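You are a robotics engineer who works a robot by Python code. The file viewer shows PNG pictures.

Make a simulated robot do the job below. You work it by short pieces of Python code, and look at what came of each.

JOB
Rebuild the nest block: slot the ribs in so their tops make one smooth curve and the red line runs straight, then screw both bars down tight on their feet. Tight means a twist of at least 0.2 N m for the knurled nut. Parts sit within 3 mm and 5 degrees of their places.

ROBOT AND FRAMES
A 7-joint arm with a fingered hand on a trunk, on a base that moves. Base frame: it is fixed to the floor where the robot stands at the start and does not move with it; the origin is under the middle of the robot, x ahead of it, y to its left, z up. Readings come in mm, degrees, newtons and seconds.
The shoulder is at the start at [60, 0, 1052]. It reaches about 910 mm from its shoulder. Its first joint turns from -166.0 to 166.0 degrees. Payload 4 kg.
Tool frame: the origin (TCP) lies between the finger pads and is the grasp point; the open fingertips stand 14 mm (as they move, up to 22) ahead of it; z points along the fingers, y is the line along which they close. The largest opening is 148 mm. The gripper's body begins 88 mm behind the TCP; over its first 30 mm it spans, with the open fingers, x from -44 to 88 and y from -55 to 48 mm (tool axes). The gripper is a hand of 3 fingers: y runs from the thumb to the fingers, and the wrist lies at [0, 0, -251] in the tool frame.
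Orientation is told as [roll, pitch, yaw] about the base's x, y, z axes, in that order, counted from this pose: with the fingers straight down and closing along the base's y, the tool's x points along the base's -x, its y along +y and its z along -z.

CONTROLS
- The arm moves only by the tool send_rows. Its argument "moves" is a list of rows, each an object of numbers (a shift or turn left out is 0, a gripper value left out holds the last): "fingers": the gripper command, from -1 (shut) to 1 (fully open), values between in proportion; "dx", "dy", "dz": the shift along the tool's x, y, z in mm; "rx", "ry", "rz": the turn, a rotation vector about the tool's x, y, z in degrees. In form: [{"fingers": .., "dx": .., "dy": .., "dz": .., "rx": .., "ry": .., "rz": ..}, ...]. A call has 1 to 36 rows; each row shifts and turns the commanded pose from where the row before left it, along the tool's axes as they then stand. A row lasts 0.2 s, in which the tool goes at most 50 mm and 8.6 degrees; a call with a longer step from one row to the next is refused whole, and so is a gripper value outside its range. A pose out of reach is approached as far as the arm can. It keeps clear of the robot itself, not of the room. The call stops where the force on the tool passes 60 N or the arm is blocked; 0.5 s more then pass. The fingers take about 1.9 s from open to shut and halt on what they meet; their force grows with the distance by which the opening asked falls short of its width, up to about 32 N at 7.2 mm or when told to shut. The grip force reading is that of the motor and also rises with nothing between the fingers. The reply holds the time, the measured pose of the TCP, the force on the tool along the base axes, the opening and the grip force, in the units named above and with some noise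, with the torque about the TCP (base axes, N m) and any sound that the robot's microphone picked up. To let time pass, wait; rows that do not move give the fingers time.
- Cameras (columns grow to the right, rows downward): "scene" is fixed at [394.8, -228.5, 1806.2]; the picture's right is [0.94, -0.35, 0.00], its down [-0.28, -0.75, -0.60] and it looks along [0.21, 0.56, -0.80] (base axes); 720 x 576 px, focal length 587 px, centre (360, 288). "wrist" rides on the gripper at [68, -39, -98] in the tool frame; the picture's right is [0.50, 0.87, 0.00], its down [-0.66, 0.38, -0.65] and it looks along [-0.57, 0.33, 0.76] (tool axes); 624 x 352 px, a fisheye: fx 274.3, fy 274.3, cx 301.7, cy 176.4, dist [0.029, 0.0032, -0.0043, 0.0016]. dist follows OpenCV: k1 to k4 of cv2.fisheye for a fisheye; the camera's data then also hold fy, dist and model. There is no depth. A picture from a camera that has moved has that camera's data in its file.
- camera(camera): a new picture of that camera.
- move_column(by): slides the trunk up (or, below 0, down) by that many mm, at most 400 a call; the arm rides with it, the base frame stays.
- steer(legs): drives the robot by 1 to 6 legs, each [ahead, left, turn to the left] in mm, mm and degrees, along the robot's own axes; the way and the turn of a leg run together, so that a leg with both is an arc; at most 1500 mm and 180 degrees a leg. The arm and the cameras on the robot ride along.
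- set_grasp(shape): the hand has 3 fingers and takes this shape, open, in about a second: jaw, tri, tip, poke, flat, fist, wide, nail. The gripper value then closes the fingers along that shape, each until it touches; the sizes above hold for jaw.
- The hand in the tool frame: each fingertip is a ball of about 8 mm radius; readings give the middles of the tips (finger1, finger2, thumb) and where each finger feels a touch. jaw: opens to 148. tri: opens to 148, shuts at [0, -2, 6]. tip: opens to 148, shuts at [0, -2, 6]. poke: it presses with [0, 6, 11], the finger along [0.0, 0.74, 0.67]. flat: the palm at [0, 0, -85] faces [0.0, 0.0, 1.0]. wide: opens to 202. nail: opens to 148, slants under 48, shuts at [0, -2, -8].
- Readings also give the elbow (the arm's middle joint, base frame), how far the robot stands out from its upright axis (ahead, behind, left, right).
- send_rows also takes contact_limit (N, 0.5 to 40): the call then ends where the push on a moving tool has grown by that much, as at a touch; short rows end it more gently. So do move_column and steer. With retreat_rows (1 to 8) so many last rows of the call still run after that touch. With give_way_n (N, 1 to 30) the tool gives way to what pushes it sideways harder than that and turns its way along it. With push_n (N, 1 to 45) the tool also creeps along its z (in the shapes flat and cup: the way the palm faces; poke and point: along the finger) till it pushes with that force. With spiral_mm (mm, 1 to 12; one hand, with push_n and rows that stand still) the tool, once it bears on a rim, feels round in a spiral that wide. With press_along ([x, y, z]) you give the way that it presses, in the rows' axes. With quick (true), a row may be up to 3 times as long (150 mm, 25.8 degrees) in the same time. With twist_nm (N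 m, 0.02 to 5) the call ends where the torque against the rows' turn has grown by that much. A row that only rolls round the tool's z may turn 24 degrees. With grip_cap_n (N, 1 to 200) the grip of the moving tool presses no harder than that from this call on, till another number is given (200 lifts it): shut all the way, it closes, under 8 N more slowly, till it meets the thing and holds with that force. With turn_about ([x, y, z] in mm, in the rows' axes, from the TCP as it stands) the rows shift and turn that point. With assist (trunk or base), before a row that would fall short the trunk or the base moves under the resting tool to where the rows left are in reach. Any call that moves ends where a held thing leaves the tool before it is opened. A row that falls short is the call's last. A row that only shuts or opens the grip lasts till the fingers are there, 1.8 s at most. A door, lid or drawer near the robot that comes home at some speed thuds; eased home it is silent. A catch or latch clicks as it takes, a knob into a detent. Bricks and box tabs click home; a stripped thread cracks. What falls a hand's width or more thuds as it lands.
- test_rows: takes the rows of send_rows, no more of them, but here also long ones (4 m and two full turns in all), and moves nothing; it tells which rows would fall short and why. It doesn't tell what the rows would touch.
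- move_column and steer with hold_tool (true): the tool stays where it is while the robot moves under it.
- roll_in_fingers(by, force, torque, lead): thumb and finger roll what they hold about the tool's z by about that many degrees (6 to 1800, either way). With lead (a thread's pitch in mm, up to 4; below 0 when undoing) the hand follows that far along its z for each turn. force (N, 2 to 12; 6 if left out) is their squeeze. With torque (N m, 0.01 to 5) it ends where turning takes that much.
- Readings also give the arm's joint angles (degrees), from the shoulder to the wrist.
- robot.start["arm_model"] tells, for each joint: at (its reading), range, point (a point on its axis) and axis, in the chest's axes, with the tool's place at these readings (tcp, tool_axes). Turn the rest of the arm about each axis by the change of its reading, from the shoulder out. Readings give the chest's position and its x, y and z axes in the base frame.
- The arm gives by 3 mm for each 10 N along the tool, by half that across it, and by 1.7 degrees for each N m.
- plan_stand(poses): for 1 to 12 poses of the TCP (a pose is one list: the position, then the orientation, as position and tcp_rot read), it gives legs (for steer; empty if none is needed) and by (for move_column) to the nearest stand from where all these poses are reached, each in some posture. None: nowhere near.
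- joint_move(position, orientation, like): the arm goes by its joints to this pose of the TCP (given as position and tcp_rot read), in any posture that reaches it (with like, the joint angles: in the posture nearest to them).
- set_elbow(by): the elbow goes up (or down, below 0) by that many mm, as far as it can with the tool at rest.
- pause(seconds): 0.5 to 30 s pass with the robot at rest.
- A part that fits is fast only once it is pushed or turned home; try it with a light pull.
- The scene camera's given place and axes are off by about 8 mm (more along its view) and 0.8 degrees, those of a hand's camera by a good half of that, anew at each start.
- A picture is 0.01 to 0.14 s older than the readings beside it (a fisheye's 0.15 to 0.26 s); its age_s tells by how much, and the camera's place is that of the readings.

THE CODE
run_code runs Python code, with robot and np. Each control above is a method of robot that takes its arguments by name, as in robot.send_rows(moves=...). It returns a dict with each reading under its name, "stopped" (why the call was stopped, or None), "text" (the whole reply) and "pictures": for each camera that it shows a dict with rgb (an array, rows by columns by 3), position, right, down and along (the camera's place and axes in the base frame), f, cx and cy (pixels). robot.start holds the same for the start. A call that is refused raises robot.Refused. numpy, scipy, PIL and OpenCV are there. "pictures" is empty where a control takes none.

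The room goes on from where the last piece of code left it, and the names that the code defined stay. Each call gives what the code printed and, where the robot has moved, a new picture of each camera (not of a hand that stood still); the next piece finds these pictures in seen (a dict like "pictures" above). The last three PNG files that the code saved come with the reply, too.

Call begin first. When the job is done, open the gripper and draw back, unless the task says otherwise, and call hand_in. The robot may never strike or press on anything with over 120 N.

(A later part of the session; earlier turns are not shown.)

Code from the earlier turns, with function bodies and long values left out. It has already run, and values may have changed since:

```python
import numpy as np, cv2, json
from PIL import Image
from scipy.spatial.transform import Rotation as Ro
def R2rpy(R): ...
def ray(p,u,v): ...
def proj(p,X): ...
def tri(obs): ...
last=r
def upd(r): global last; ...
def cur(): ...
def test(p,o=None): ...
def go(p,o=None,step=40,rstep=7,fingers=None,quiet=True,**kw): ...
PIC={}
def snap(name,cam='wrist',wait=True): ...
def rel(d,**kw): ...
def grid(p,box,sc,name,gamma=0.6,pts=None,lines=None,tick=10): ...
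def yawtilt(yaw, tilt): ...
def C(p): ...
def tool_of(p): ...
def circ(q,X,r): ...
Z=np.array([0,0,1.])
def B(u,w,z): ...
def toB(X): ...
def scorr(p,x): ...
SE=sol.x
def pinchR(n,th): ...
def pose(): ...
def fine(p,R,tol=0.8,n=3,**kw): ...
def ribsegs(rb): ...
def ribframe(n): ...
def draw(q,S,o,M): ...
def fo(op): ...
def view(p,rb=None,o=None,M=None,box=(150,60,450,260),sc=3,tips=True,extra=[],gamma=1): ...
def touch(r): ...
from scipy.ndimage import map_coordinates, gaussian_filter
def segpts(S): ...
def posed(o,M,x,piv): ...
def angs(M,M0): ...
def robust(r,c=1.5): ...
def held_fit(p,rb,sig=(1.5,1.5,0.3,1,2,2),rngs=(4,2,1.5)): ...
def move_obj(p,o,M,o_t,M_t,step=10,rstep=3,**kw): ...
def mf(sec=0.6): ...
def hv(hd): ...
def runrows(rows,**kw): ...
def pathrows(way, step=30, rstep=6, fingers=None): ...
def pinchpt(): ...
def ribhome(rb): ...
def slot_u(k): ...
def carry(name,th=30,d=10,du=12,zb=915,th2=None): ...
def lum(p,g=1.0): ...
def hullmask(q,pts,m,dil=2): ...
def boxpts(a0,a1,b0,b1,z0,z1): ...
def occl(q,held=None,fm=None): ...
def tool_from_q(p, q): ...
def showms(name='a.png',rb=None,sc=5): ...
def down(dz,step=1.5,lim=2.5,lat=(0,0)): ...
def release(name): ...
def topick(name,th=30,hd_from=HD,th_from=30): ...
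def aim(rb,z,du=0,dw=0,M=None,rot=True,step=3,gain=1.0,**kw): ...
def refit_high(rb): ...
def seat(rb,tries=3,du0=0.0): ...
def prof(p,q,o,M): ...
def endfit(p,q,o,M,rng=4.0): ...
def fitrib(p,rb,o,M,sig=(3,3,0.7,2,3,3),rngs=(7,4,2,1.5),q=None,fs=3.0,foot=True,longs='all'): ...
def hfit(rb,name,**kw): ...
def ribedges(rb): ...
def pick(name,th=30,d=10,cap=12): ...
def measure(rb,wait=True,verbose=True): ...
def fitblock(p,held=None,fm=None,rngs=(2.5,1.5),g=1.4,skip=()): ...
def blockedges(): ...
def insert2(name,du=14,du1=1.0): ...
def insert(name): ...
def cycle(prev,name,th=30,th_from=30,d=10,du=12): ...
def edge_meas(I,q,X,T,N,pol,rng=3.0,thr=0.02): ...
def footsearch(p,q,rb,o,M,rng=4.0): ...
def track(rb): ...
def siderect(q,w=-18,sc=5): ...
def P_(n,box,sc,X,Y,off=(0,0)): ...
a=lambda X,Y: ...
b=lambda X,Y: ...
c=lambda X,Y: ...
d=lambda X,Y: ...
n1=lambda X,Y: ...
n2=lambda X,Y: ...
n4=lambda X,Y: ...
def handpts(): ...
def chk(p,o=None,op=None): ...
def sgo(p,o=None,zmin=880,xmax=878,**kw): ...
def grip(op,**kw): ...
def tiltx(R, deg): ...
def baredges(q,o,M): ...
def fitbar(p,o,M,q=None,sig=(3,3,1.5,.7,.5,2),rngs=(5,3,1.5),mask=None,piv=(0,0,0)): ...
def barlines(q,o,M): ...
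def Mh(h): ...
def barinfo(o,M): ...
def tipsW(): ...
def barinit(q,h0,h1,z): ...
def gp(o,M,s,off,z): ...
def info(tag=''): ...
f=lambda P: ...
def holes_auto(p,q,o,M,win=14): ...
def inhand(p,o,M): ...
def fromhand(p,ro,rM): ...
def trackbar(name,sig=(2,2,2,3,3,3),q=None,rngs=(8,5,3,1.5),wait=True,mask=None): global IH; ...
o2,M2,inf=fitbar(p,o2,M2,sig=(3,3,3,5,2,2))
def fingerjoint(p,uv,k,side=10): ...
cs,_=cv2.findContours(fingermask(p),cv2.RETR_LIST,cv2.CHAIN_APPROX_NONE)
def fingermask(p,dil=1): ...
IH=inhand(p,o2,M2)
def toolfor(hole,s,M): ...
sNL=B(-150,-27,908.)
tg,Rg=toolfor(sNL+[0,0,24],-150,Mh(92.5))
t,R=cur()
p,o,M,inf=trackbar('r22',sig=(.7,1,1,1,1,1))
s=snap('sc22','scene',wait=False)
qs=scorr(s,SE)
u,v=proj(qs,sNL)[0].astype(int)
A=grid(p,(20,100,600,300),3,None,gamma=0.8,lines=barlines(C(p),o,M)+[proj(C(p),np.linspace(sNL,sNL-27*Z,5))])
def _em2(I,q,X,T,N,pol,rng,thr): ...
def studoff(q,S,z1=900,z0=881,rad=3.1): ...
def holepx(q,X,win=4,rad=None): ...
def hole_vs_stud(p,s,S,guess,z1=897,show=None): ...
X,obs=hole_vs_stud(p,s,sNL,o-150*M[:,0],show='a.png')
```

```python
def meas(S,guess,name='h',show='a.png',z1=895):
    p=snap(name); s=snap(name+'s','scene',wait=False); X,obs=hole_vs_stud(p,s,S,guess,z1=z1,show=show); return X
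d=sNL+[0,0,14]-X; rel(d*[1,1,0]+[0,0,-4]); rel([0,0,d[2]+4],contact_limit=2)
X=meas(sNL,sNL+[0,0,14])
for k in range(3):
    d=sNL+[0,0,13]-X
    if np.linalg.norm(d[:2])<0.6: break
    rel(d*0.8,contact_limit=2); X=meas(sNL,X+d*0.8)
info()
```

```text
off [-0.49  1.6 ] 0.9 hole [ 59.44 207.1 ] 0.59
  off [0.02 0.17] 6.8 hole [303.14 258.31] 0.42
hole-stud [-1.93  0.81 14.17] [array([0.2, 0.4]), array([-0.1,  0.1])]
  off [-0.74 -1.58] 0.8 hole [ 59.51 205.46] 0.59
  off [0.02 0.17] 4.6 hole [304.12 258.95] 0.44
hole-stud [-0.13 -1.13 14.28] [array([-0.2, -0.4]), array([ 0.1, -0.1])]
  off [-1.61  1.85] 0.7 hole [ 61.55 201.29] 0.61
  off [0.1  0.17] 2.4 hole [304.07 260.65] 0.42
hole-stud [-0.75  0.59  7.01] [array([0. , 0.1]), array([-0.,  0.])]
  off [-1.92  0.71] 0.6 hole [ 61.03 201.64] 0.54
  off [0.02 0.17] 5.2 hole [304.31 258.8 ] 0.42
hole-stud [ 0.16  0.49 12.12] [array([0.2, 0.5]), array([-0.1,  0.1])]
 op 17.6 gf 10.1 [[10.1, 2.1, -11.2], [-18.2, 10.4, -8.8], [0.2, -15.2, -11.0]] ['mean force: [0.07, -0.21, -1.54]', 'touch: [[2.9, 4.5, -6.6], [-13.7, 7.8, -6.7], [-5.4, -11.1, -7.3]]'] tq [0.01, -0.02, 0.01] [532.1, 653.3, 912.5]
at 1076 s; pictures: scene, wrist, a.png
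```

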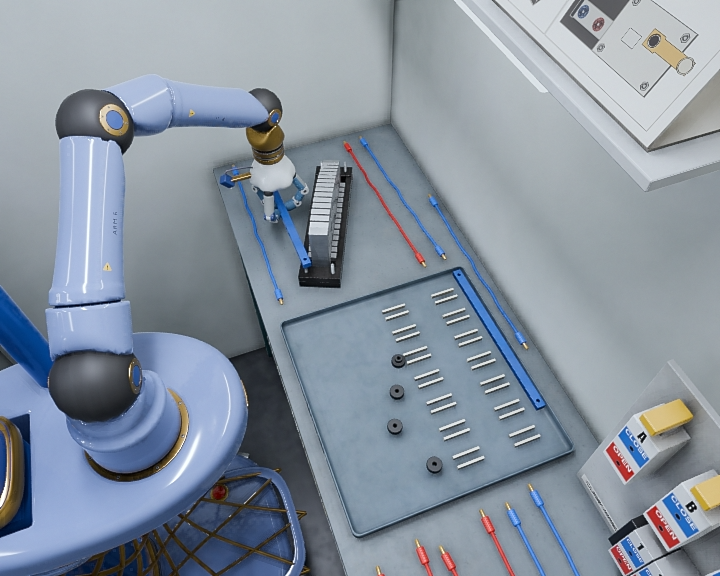

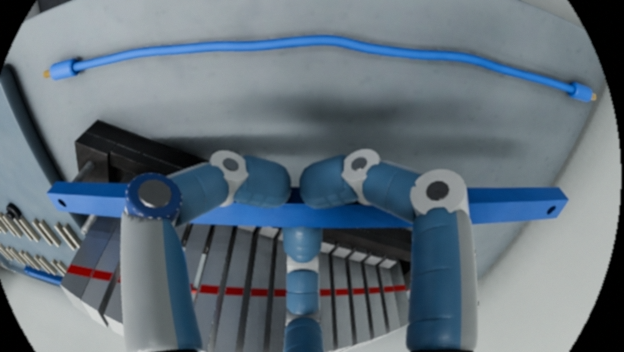

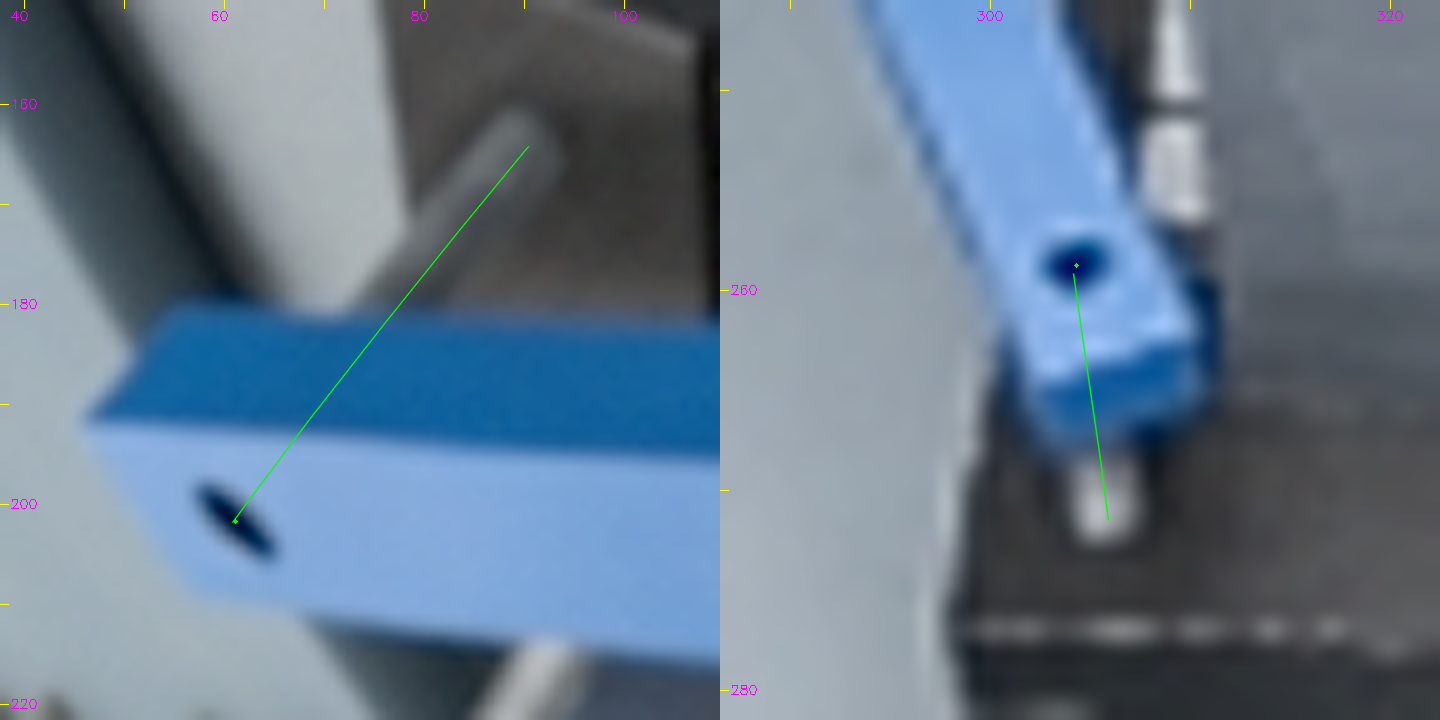

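```python
for k in range(3):
    r=rel([0,0,-3],contact_limit=1.5); print(r['stopped'])
    X=meas(sNL,X+[0,0,-3],z1=890); f=mf(); print(f,last['torque'],last['position'])
```

```text
None
  off [-2.23  1.21] 1.2 hole [ 60.26 201.92] 0.62
  off [0.12 0.17] 3.8 hole [304.47 259.76] 0.42
hole-stud [-0.05 -0.62 10.73] [array([0.1, 0.2]), array([-0.,  0.])]
[ 0.09  0.12 -1.27] [-0.05, 0.01, 0.0] [532.9, 651.2, 909.7]
None
  off [-1.16  0.75] 0.8 hole [ 59.74 202.74] 0.64
  off [0.08 0.4 ] 3.2 hole [304.54 260.52] 0.39
hole-stud [-0.03  0.4   7.57] [array([0.3, 0.6]), array([-0.2,  0.2])]
[-0.01 -0.08 -1.53] [0.01, 0.08, 0.01] [533.0, 652.9, 905.3]
None
  off [-1.09  0.69] 0.9 hole [ 59.89 201.91] 0.56
  off [0.19 0.48] 2.5 hole [304.   261.21] 0.39
hole-stud [-1.33  1.25  5.31] [array([0.3, 0.6]), array([-0.2,  0.2])]
[-0.11  0.06 -1.36] [0.01, 0.01, 0.05] [533.0, 653.0, 903.4]
at 1081 s; pictures: scene, wrist, a.png
```

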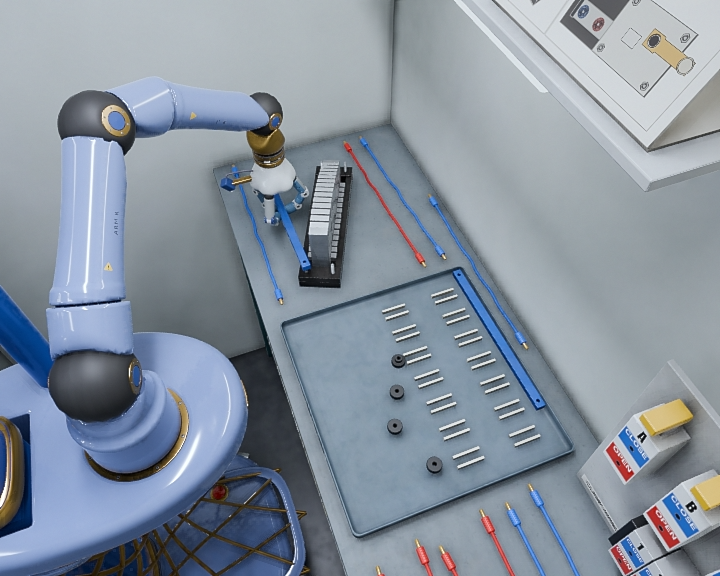

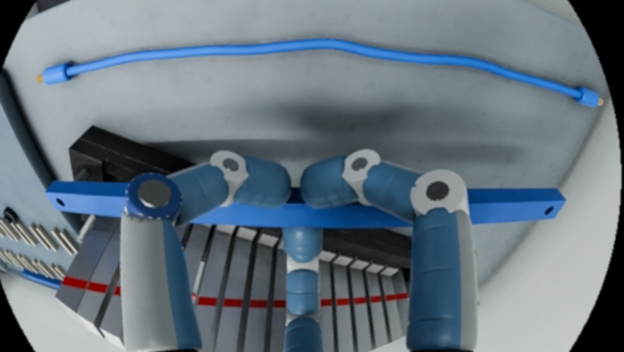

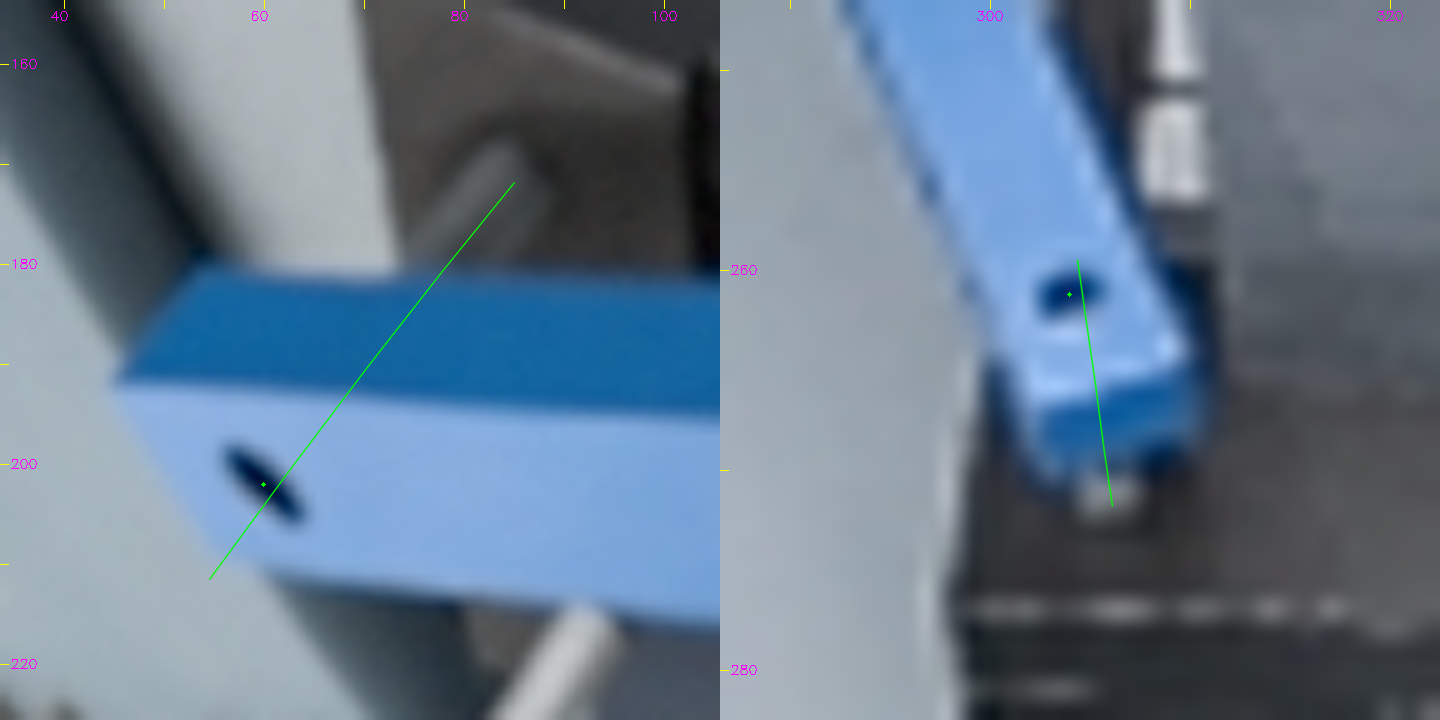

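```python
r=rel([0.7,-0.5,-3],contact_limit=1.5)
for k in range(3):
    X=meas(sNL,X+[0,0,-3],z1=888); f=mf(); print(f,last['torque'],last['position'])
    if k<2: r=rel([0,0,-3],contact_limit=1.5); print(r['stopped'])
```

```text
off [-1.39  0.57] 1.0 hole [ 61.25 202.65] 0.53
  off [-2.41 -4.22] 3.9 hole [300.6  266.64] 0.24
hole-stud [-1.69 -8.89 -5.85] [array([-4.3, -9.9]), array([ 2.5, -2.6])]
[ 0.16  0.07 -1.73] [-0.02, 0.0, -0.03] [531.9, 651.2, 901.3]
None
  off [-2.51  0.36] 1.0 hole [ 61.25 194.07] 0.11
  off [-2.44 -4.19] 3.8 hole [306.06 268.62] 0.08
hole-stud [  3.27 -13.85 -15.11] [array([-0.9, -2. ]), array([ 0.5, -0.6])]
[ 0.2   2.29 -1.52] [-0.01, 0.02, -0.01] [531.3, 651.8, 895.9]
None
  off [-1.82  0.51] 1.2 hole [ 64.54 191.5 ] 0.06
  off [-2.44 -4.22] 3.6 hole [308.95 271.52] 0.07
hole-stud [  6.74 -17.18 -23.46] [array([-0.3, -0.6]), array([ 0.2, -0.2])]
[-0.11  2.53 -1.56] [-0.04, -0.02, 0.0] [532.2, 652.0, 892.9]
at 1086 s; pictures: scene, wrist, a.png
```

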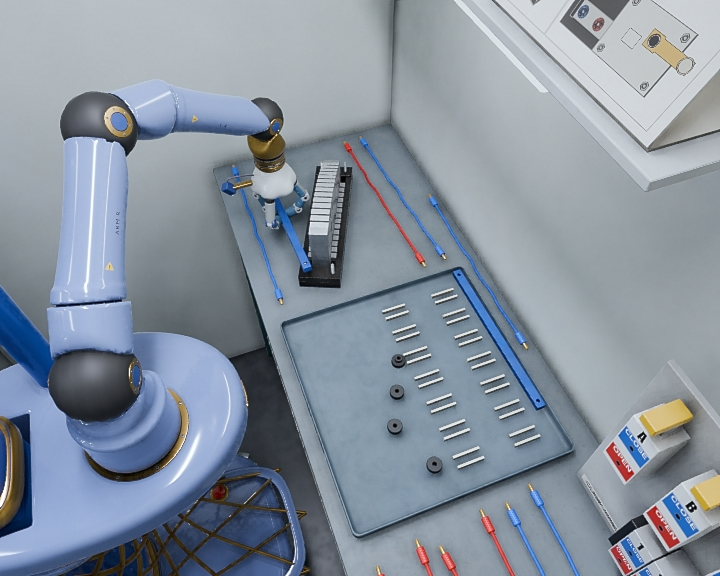

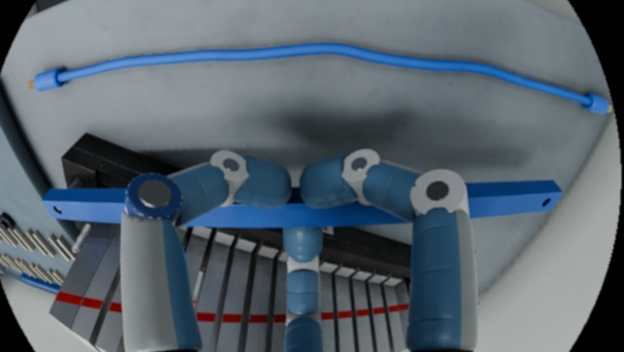

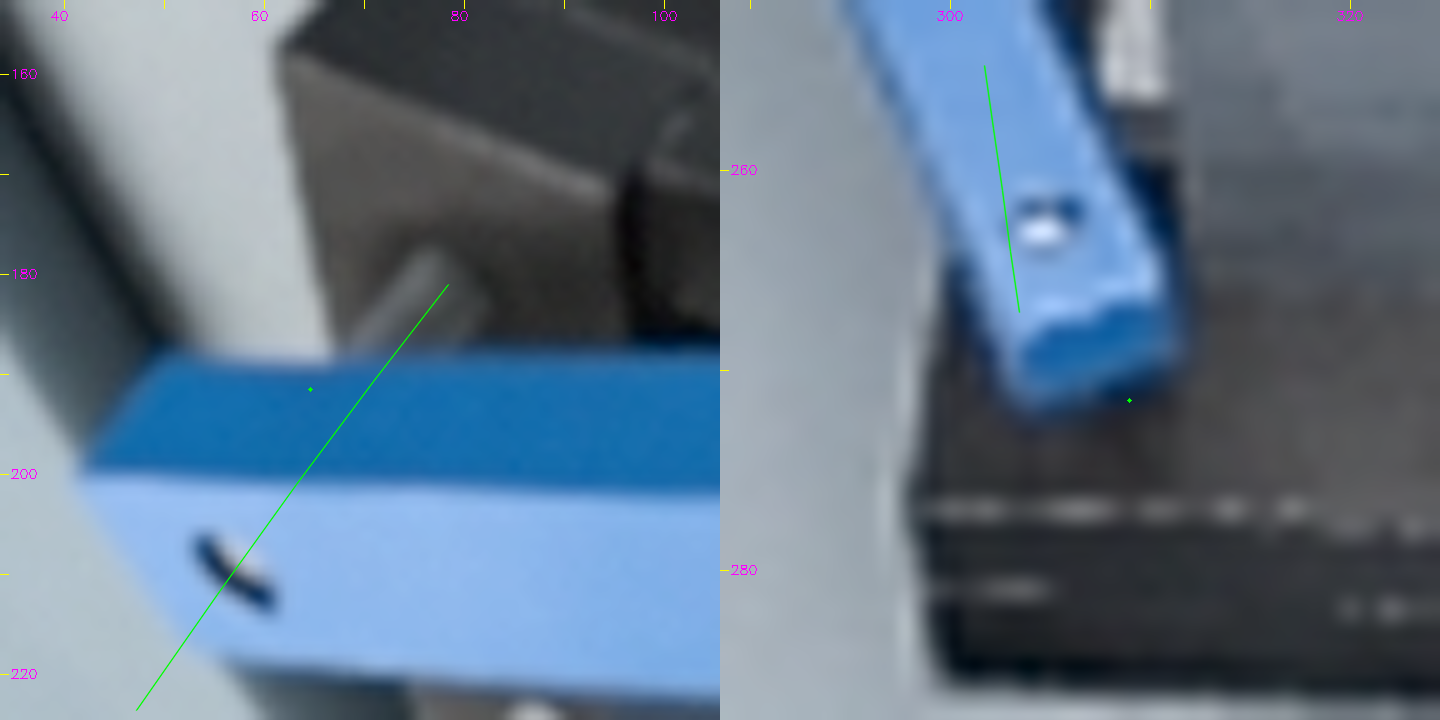

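```python
def look(name='h',S=sNL,k=36):
    p=snap(name,wait=False); s=snap(name+'s','scene',wait=False); qs=scorr(s,SE); ims=[]
    for q,kk in((C(p),k),(qs,18)):
        u,v=np.round(proj(q,S-12*Z)[0]).astype(int); u=int(np.clip(u,kk,q['rgb'].shape[1]-kk)); v=int(np.clip(v,kk,q['rgb'].shape[0]-kk))
        ims.append(cv2.resize(grid(q,(u-kk,v-kk,u+kk,v+kk),720//(2*kk),None,gamma=0.7),(720,720)))
    return p,np.hstack(ims)
def stat(tag=''):
    f=mf(0.7); print(tag,'F',f,'tq',last['torque'],last['position'],'gf',last['gripper_force']); return f
f=stat()
for k in range(6):
    d=np.array([np.clip(0.4*f[0],-1,1),np.clip(0.45*f[1],-1.2,1.2),-3.0]); r=rel(d,contact_limit=2.5); f=stat(k)
    if f[2]>-0.6: break
p,im=look(); Image.fromarray(im).save('a.png')
p,o,M,inf=trackbar('r23',sig=(1,1,1,2,2,1)); print(toB(o-150*M[:,0]))
```

```text
F [-0.2   2.56 -1.26] tq [-0.03, 0.02, -0.04] [532.2, 652.0, 892.9] gf 10.3
0 F [-0.18  0.04 -1.7 ] tq [-0.03, 0.03, 0.02] [530.3, 652.8, 890.8] gf 9.5
1 F [ 0.09 -0.13 -1.54] tq [0.03, -0.02, 0.0] [531.0, 653.5, 887.1] gf 10.4
2 F [-0.02 -0.21 -1.57] tq [0.0, 0.04, 0.03] [532.8, 653.6, 883.4] gf 9.9
3 F [-0.22 -0.01 -1.84] tq [0.0, 0.01, 0.0] [531.3, 652.8, 880.7] gf 10.0
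4 F [ 0.06 -0.14 -1.45] tq [-0.01, 0.03, 0.01] [531.0, 652.2, 879.2] gf 9.9
5 F [ 0.01 -0.44 -1.25] tq [-0.05, 0.01, 0.0] [532.6, 653.0, 875.3] gf 10.7
r23 {'o': array([537.93, 652.07, 888.49]), 'hd': np.float64(91.01), 'pitch': np.float64(-2.54), 'roll': np.float64(-1.51)} tcp in bar [  1.74   7.13 -12.42] dx [ 0.79  0.01 -0.21 -0.67  2.5  -1.19]
[-149.48  -28.65  895.13]
at 1095 s; pictures: scene, wrist, a.png
```

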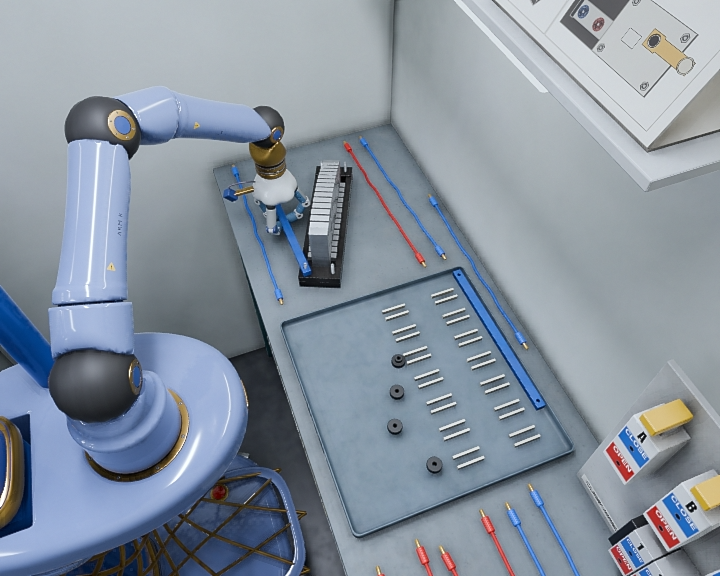

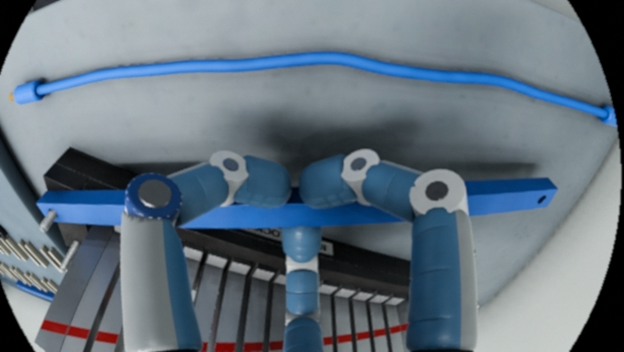

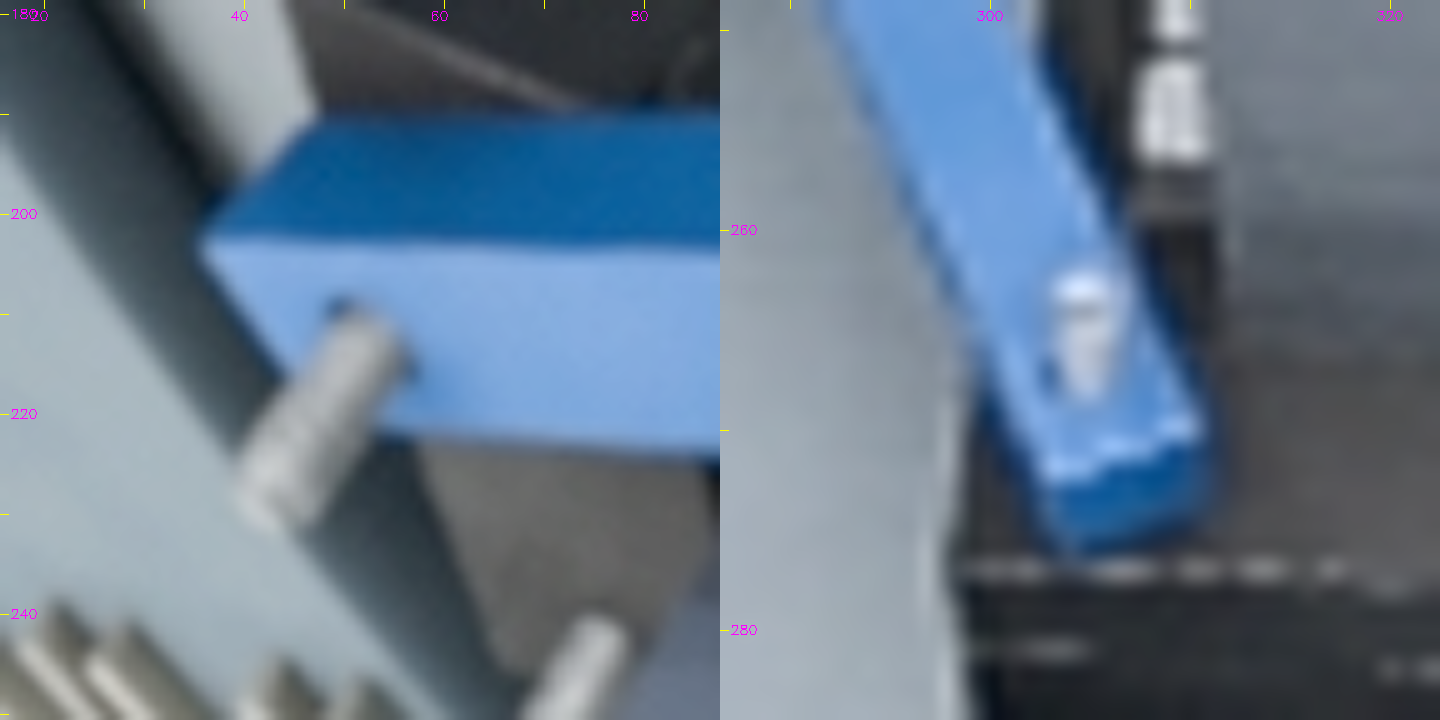

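```python
def pivot_move(P,axis,deg,extra=np.zeros(3),**kw):
    t,R=cur(); Rr=Ro.from_rotvec(np.array(axis)*np.radians(deg)).as_matrix()
    return go(P+Rr@(t-P)+extra,Rr@R,step=4,rstep=1.5,**kw)
P=np.r_[sNL[:2],885.]; ax=M[:,1].copy(); ax[2]=0; ax/=np.linalg.norm(ax)
f=np.zeros(3)
for k in range(5):
    r=pivot_move(P,ax,1.0,extra=np.array([0,np.clip(0.45*f[1],-1,1),0]),contact_limit=2.5); f=stat(k)
    p,o,M,inf=trackbar('r23',sig=(1,1,1,1,1,1),wait=False); print(toB(o-150*M[:,0]),(o+162*M[:,0])[2]-10)
    if f[2]>-0.5: break
p,im=look(); Image.fromarray(im).save('a.png')
```

```text
0 F [ 0.06 -0.58 -1.14] tq [-0.02, 0.0, 0.0] [532.3, 653.1, 874.9] gf 10.1
r23 {'o': array([538.77, 655.89, 885.92]), 'hd': np.float64(90.06), 'pitch': np.float64(-4.57), 'roll': np.float64(-2.93)} tcp in bar [ -2.14   7.3  -12.73] dx [ 3.96  0.14  0.47 -1.53  0.92 -0.98]
[-146.41  -31.86  897.88] 863.0069958559427
go [532.3  652.64 872.25] err [-1.   -0.44 -2.55] 0.31
1 F [ 0.17 -0.55 -1.64] tq [-0.03, 0.03, -0.02] [530.8, 653.1, 869.6] gf 10.2
r23 {'o': array([536.84, 658.13, 881.37]), 'hd': np.float64(89.66), 'pitch': np.float64(-6.54), 'roll': np.float64(-3.73)} tcp in bar [ -3.87   7.24 -12.88] dx [ 1.9   0.2   0.17 -0.73  0.92 -0.3 ]
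[-145.14  -35.7   898.46] 852.9234665373832
go [530.81 652.56 866.95] err [ 2.39 -0.76 -0.15] 0.19
2 F [ 0.1  -0.2  -0.72] tq [-0.04, -0.02, -0.01] [532.9, 652.0, 866.5] gf 9.9
r23 {'o': array([537.94, 658.15, 878.77]), 'hd': np.float64(89.3), 'pitch': np.float64(-7.81), 'roll': np.float64(-3.24)} tcp in bar [ -4.4    7.24 -13.33] dx [ 0.58 -0.17  0.33  0.69  0.35 -0.25]
[-144.66  -35.71  899.16] 846.7532868714106
STOPPED: stopped in row 1: the force on the tool changed by as much as was asked; the commanded pose now lies on the row's line, as far along as the tool got
3 F [-0.24  0.26 -1.19] tq [-0.01, -0.02, 0.02] [533.2, 651.8, 866.5] gf 9.7
r23 {'o': array([538.17, 658.54, 878.86]), 'hd': np.float64(89.52), 'pitch': np.float64(-7.91), 'roll': np.float64(-3.12)} tcp in bar [ -4.86   7.16 -13.49] dx [0.5  0.08 0.15 0.1  0.04 0.26]
[-143.95  -35.16  899.5 ] 846.5578027340096
STOPPED: stopped in row 1: the force on the tool changed by as much as was asked; the commanded pose now lies on the row's line, as far along as the tool got
4 F [-0.03 -1.33 -1.22] tq [-0.01, 0.02, -0.02] [533.2, 652.0, 866.4] gf 10.2
r23 {'o': array([538.02, 657.45, 880.21]), 'hd': np.float64(89.56), 'pitch': np.float64(-7.92), 'roll': np.float64(-3.21)} tcp in bar [ -4.65   7.22 -13.47] dx [-0.26 -0.04  0.01 -0.09 -0.2  -0.03]
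[-144.96  -34.76  900.88] 847.899464437719
at 1103 s; pictures: scene, wrist, a.png
```

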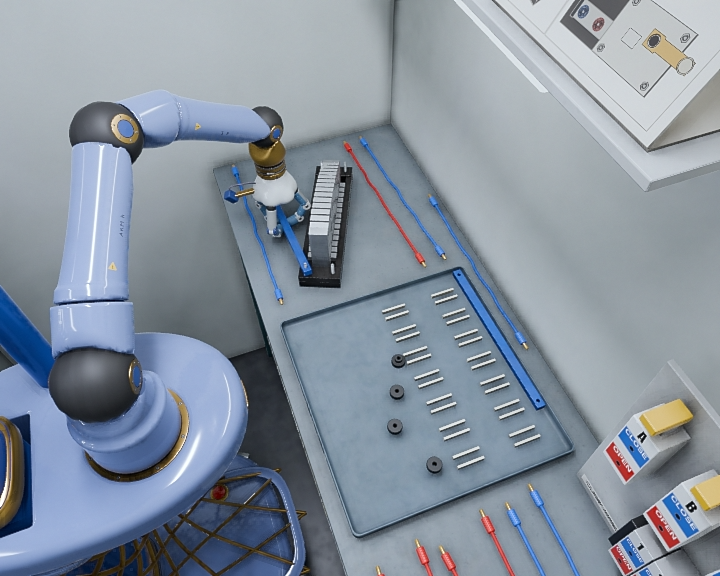

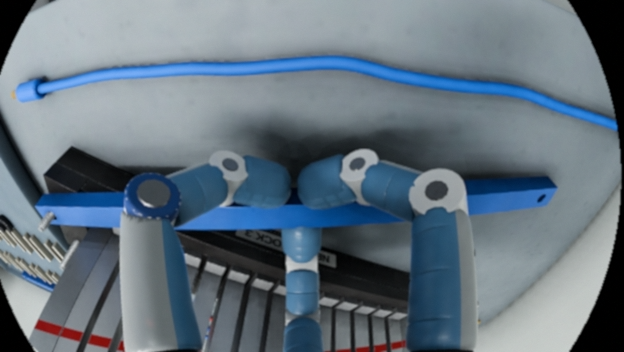

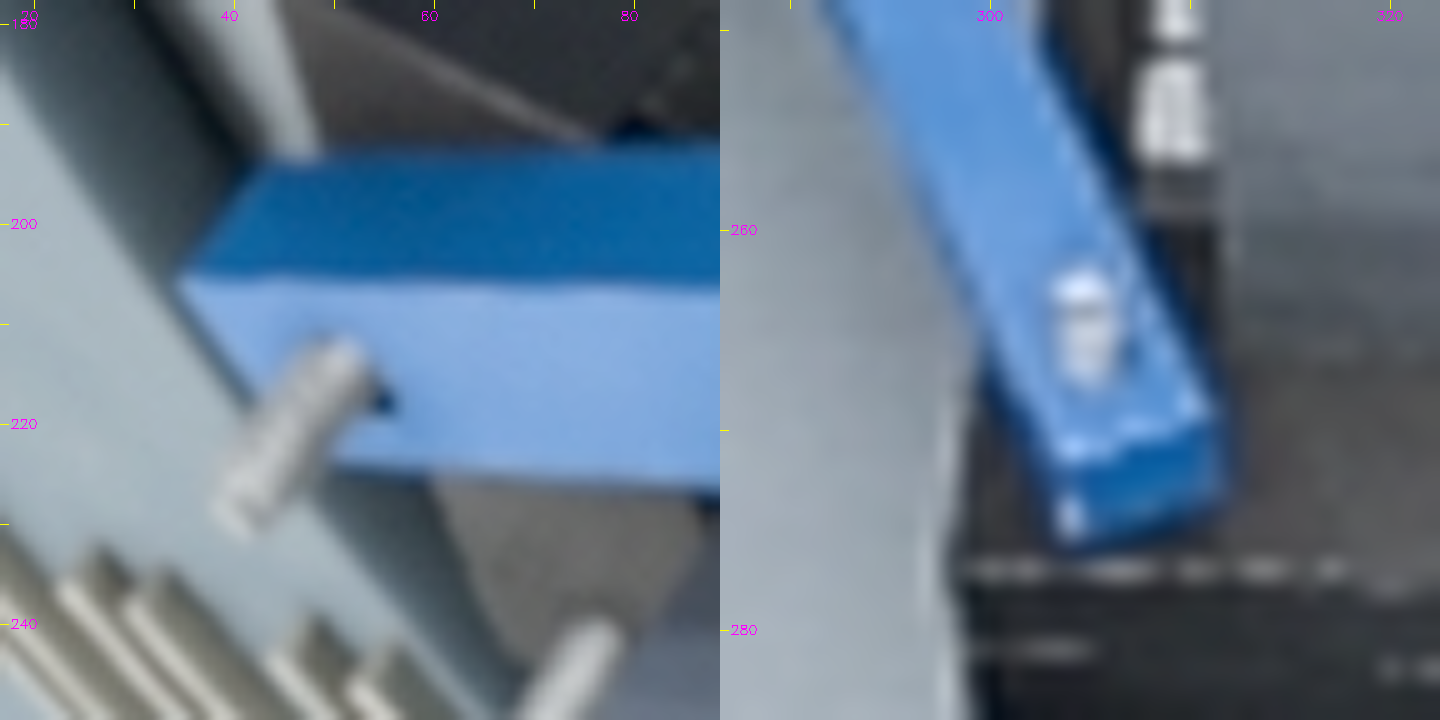

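```python
r=grip(32); info('open')
r=rel([0,0,6],contact_limit=2); r=rel([0,0,10],contact_limit=2); rel([-10,0,30])
p=snap('r24'); s=snap('sc24','scene',wait=False); qs=scorr(s,SE)
M0=Mh(92)@Ro.from_rotvec([0,np.radians(5.7),0]).as_matrix(); o0=np.r_[sNL[:2],893]+150*M0[:,0]
o,M,inf=fitbar(p,o0,M0,sig=(.7,.7,1,1.5,.7,2),piv=(-150,0,0),rngs=(8,5,3,1.5)); print(barinfo(o,M),inf['res'],toB(o-150*M[:,0]),o+162*M[:,0]); barL=(o,M)
grid(p,(20,60,600,260),3,'a.png',gamma=0.8,lines=barlines(C(p),o,M));
grid(s,(230,150,350,300),6,'b.png',gamma=0.8,lines=barlines(qs,o,M));
```

```text
open op 32.0 gf 0.1 [[20.8, 11.7, -8.1], [-21.3, 12.2, -7.4], [0.4, -23.7, -7.7]] ['mean force: [-0.13, 0.06, -0.18]'] tq [-0.05, 0.01, -0.01] [533.0, 652.3, 865.2]
{'o': array([537.09, 649.85, 879.05]), 'hd': np.float64(91.45), 'pitch': np.float64(-6.08), 'roll': np.float64(6.46)} {0: (7, -1.38, 0.25), 1: (5, -1.14, 0.21), 3: (27, 0.15, 0.37), 4: (42, -0.29, 0.47), 5: (5, 0.06, 0.3), 99: (7, 0.25, 0.5), 101: (12, -0.48, 0.43)} [-150.73  -27.76  894.93] [533.01 810.88 861.89]
at 1108 s; pictures: scene, wrist, a.png, b.png
```

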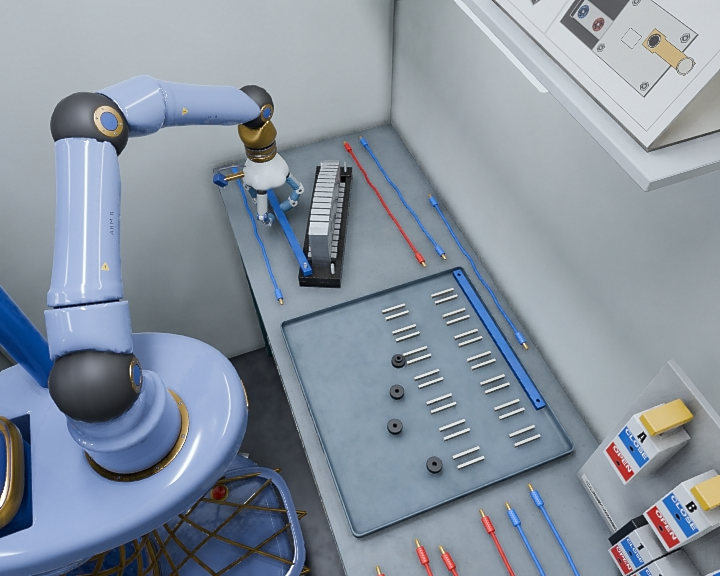

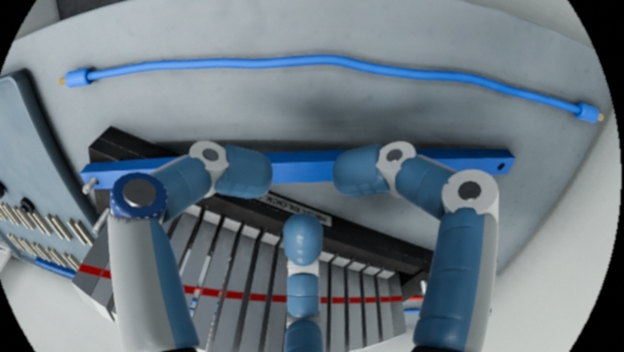

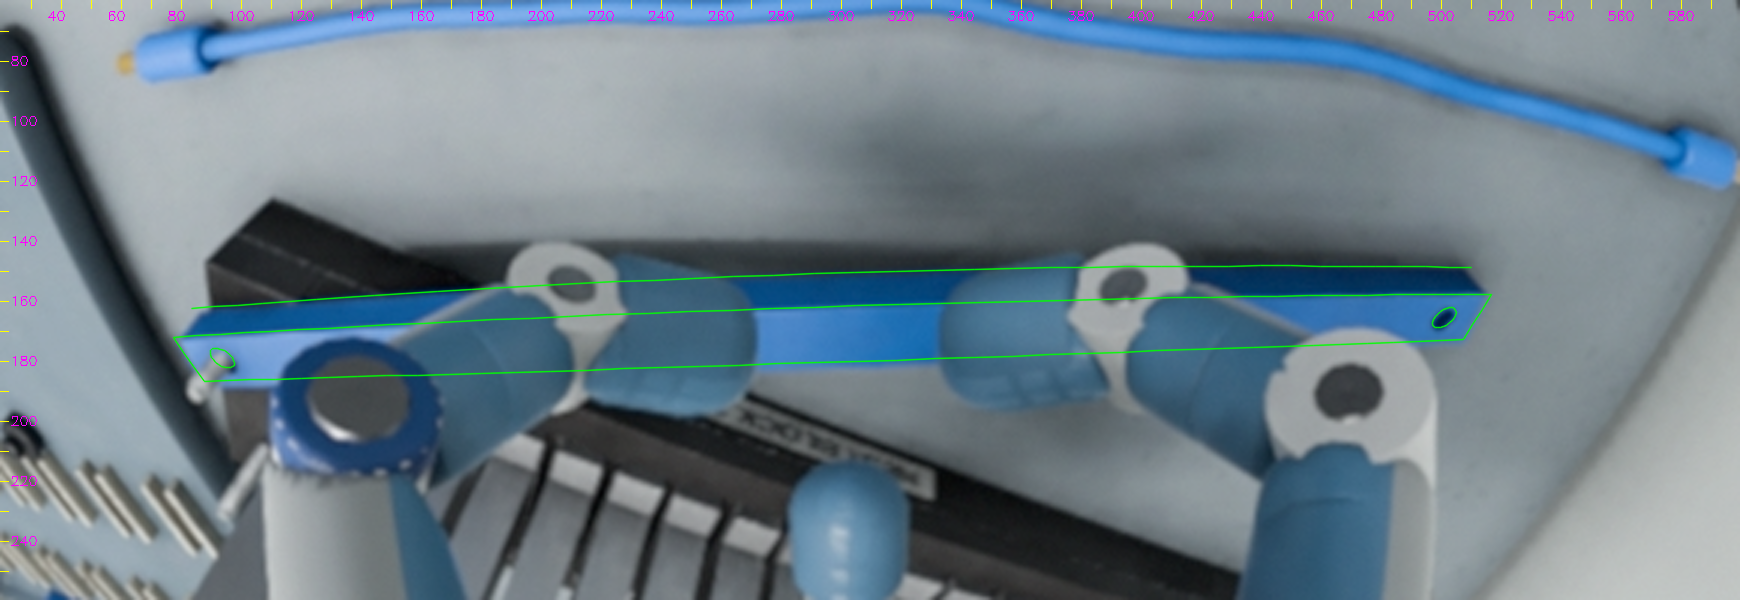

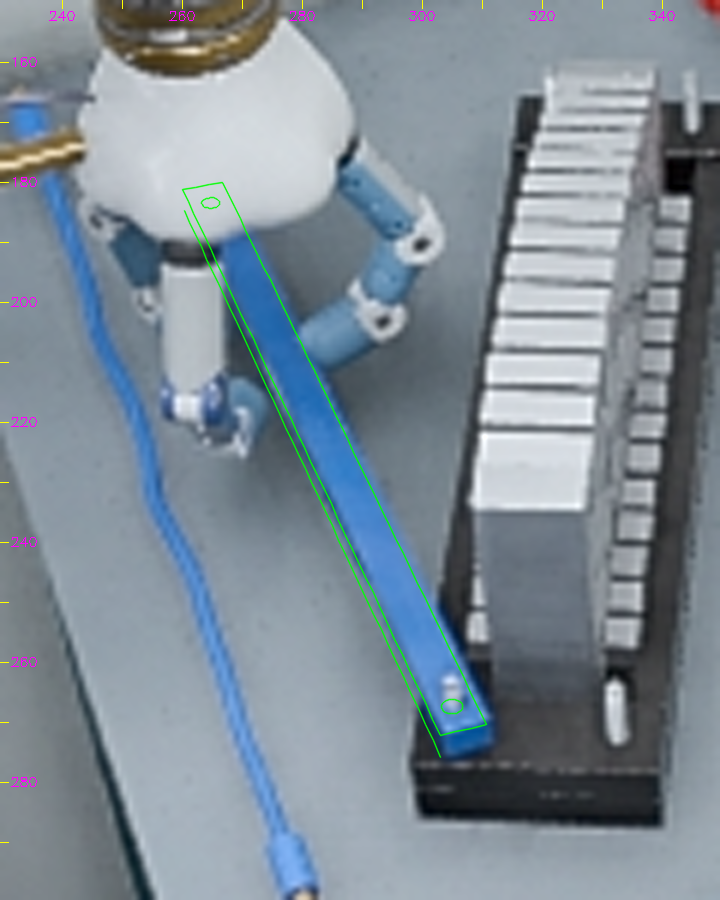

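```python
t,R=cur()
sgo([t[0]-10,t[1],1030],yawtilt(-30,0)); sgo([520,470,1040],yawtilt(-30,0))
r=upd(robot.steer(legs=[[0,190,0]])); print(r['stopped'],r['robot x, y, heading'],r['position'],r['stands out'],r['elbow'])
o,M=barL
for tp,yaw in[(o+140*M[:,0],-28),(B(140,-32,900),-54.5),(B(150,27,900),-54.5),(B(0,94,880),30),(B(0,94,880),150)]:
    print(np.round(tp),yaw,test(tp,yawtilt(yaw,0)).split('\n')[0][:200])
```

```text
go [ 510.9  654.1 1030. ] err [ 0.4 -1.9  5.1] 0.3
None [132.5, 436.1, -0.3] [520.0, 660.1, 1040.9] [460.0, 315.0, 333.0, 298.0] [245.6, 549.9, 1426.1]
[534. 789. 864.] -28 every row is in reach
[657. 767. 900.] -54.5 every row is in reach
[715. 752. 900.] -54.5 every row is in reach
[714. 588. 880.] 30 every row is in reach
[714. 588. 880.] 150 every row is in reach
at 1112 s; pictures: scene, wrist
```

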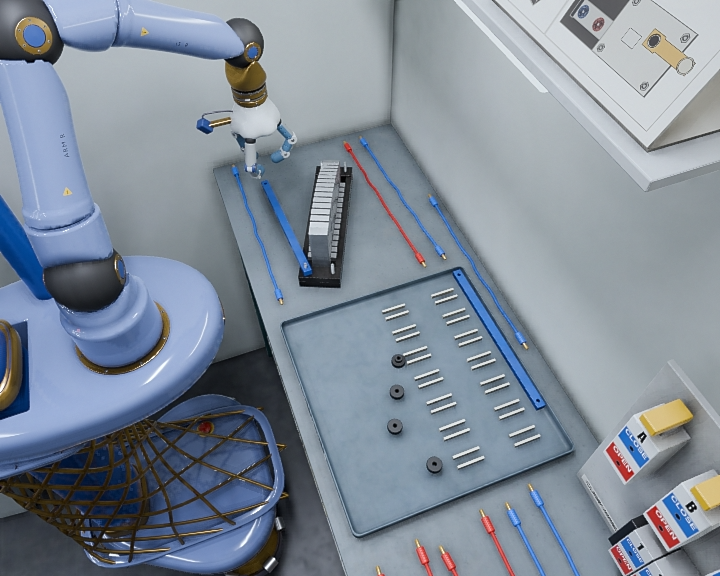

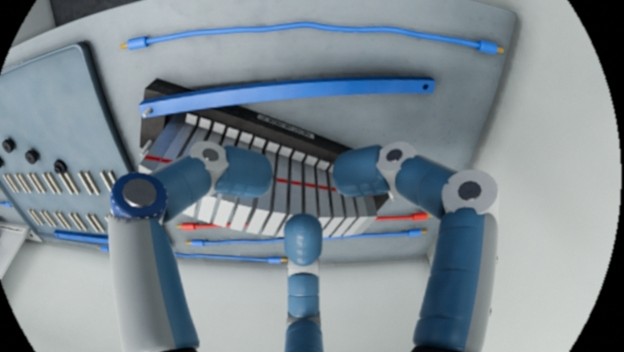

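```python
o,M=barL; hd=91.5; R=yawtilt(hd-120,0); grip(42)
def gpp(o,M,s,off,z):
    y=np.cross(Z,M[:,0]); y/=np.linalg.norm(y); x=o+M[:,0]*s+y*off; x[2]=z; return x
sgo(gpp(o,M,139.5,4.5,930),R); t,Rt,p=fine(gpp(o,M,139.5,4.5,885),R)
M0=Mh(91.5)@Ro.from_rotvec([0,np.radians(6),0]).as_matrix(); o0=np.array([533,810.9,861.7])-162*M0[:,0]
o,M,inf=fitbar(p,o0,M0,sig=(3,3,.3,1.5,.2,.5),piv=(150,0,0),rngs=(8,5,3,1.5)); print(barinfo(o,M),inf['res'],toB(o-150*M[:,0]),o+162*M[:,0])
grid(p,(20,60,450,260),4,'a.png',gamma=0.8,lines=barlines(C(p),o,M));
go(gpp(o,M,139.5,4.5,860),R,step=8,contact_limit=3)
t,Rt,p=fine(gpp(o,M,139.5,4.5,856),R,tol=0.6,contact_limit=3)
r=go(gpp(o,M,139.5,4.5,847),R,step=2,contact_limit=2.5); info('floor'); print(M.T@(cur()[0]-o))
```

```text
go [529.08 788.4  930.  ] err [-0.18 -3.4  -1.1 ] 0.32
{'o': array([537.49, 649.71, 880.38]), 'hd': np.float64(91.07), 'pitch': np.float64(-6.44), 'roll': np.float64(6.03)} {0: (9, -1.19, 0.14), 3: (28, 0.28, 0.43), 4: (37, -0.37, 0.46), 6: (3, 0.33, 0.27), 101: (12, -0.18, 0.46)} [-151.02  -28.27  897.21] [534.48 810.65 862.2 ]
STOPPED: stopped in row 5: the force on the tool changed by as much as was asked; the commanded pose now lies on the row's line, as far along as the tool got
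floor op 41.8 gf 0.0 [[24.7, 15.0, -8.3], [-24.6, 15.2, -8.2], [-0.3, -28.7, -8.6]] ['mean force: [0.01, -0.14, 0.71]', 'touch: [-, [-21.3, 11.0, 0.3], -]'] tq [-0.03, -0.06, 0.01] [530.1, 790.0, 850.9]
[142.83   3.31 -13.97]
at 1123 s; pictures: scene, wrist, a.png
```

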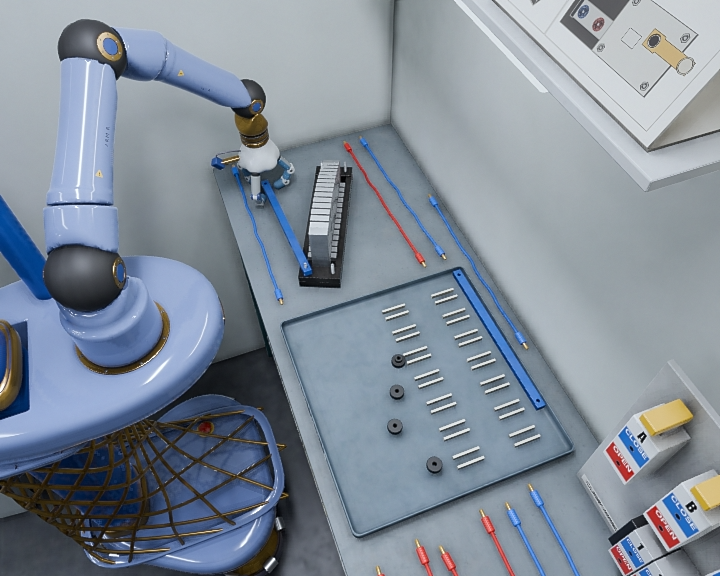

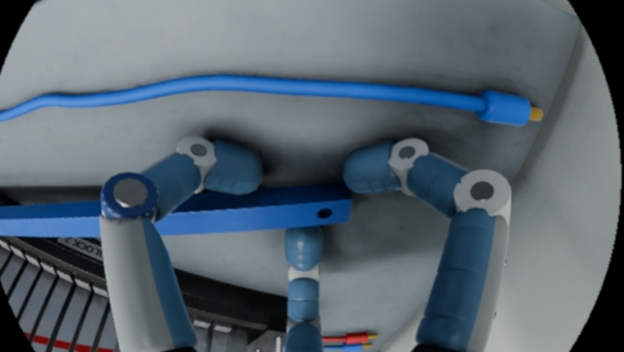

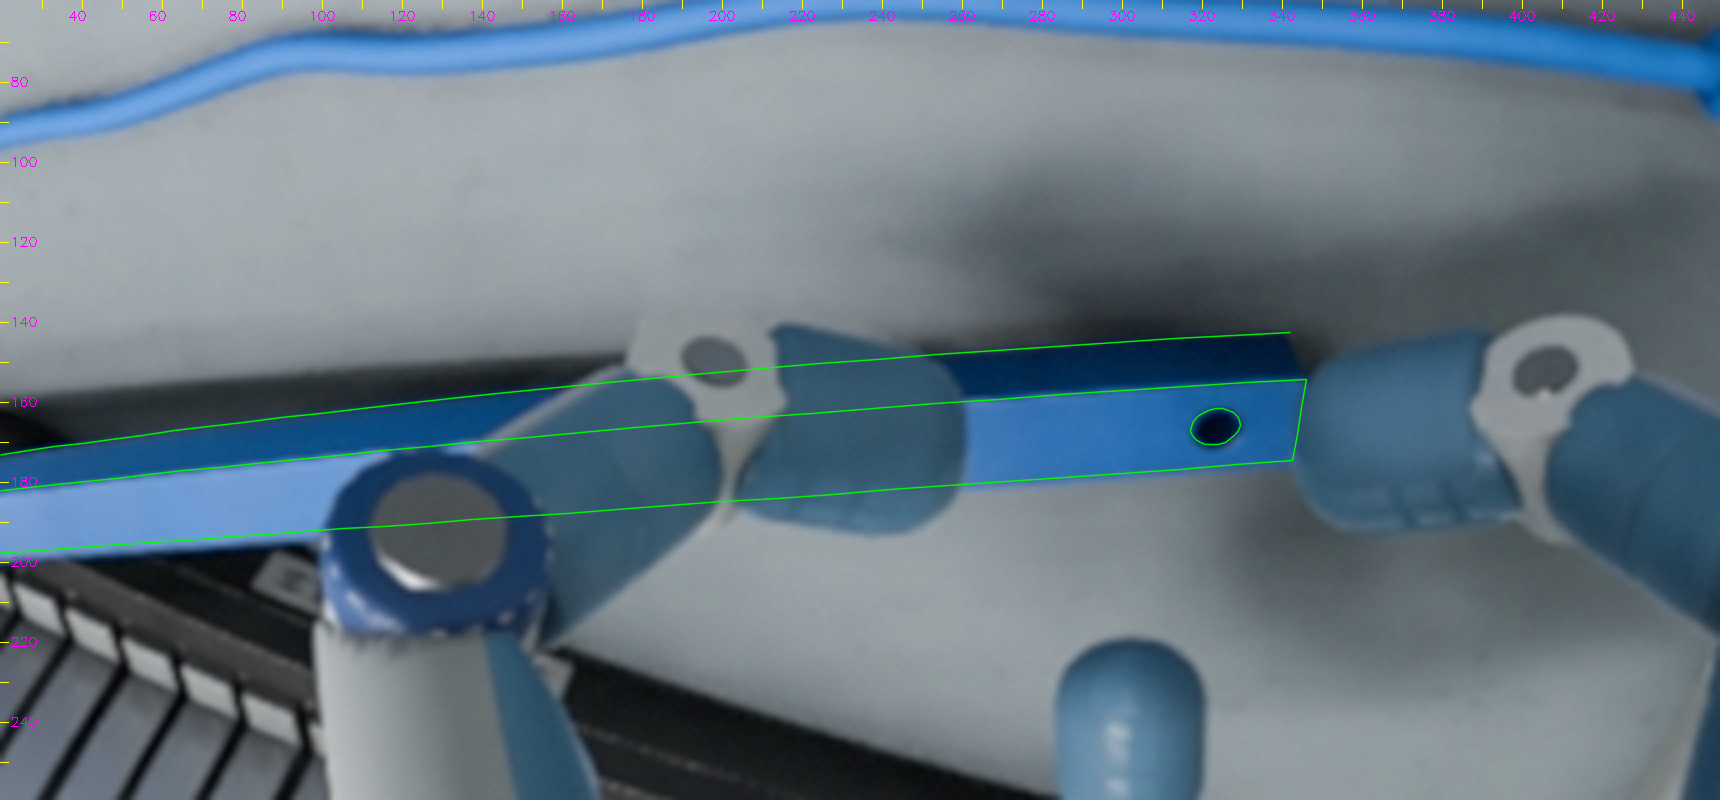

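```python
rel([0,-1.2,1.5])
r=upd(robot.send_rows(moves=[dict(fingers=-1),dict(),dict()],grip_cap_n=10)); info('shut')
def radial(): t=cur()[0]; d=t-PIV; d[2]=0; return d/np.linalg.norm(d)
PIV=sNL.copy()
f=mf()
for k in range(4):
    e=radial(); d=np.clip(0.4*(f@e),-1.2,1.2)*e+[0,0,8]; r=rel(d,contact_limit=4); f=stat(k)
p=snap('r25',wait=False); print(touch(last),last['fingertips'])
grid(p,(20,100,450,300),4,'a.png',gamma=0.8);
```

```text
shut op 19.5 gf 7.1 [[12.5, 5.3, -9.4], [-17.2, 9.6, -8.1], [0.1, -17.3, -9.5]] ['mean force: [0.01, 0.09, 0.01]', 'touch: [[7.0, 7.3, -4.7], [-12.0, 7.3, -8.4], [-5.2, -13.8, -9.1]]'] tq [0.0, 0.02, -0.01] [530.1, 787.6, 852.2]
0 F [ 0.07 -0.01 -0.99] tq [0.03, 0.02, -0.04] [531.3, 788.6, 859.5] gf 10.0
1 F [-0.54  2.84 -0.91] tq [0.07, -0.02, -0.03] [529.3, 789.3, 867.6] gf 9.8
2 F [-0.11  3.08 -1.31] tq [0.1, 0.03, -0.01] [531.7, 789.2, 876.3] gf 9.4
3 F [ 0.16  0.67 -1.23] tq [0.12, 0.01, -0.03] [531.3, 789.9, 884.1] gf 9.8
['mean force: [0.16, 0.67, -1.23]', 'touch: [[5.2, 5.1, -3.4], [-11.5, 6.0, -8.5], [-4.9, -13.3, -4.6]]'] [[12.4, 3.7, -10.5], [-17.5, 9.4, -8.5], [-0.4, -16.2, -9.4]]
at 1133 s; pictures: scene, wrist, a.png
```

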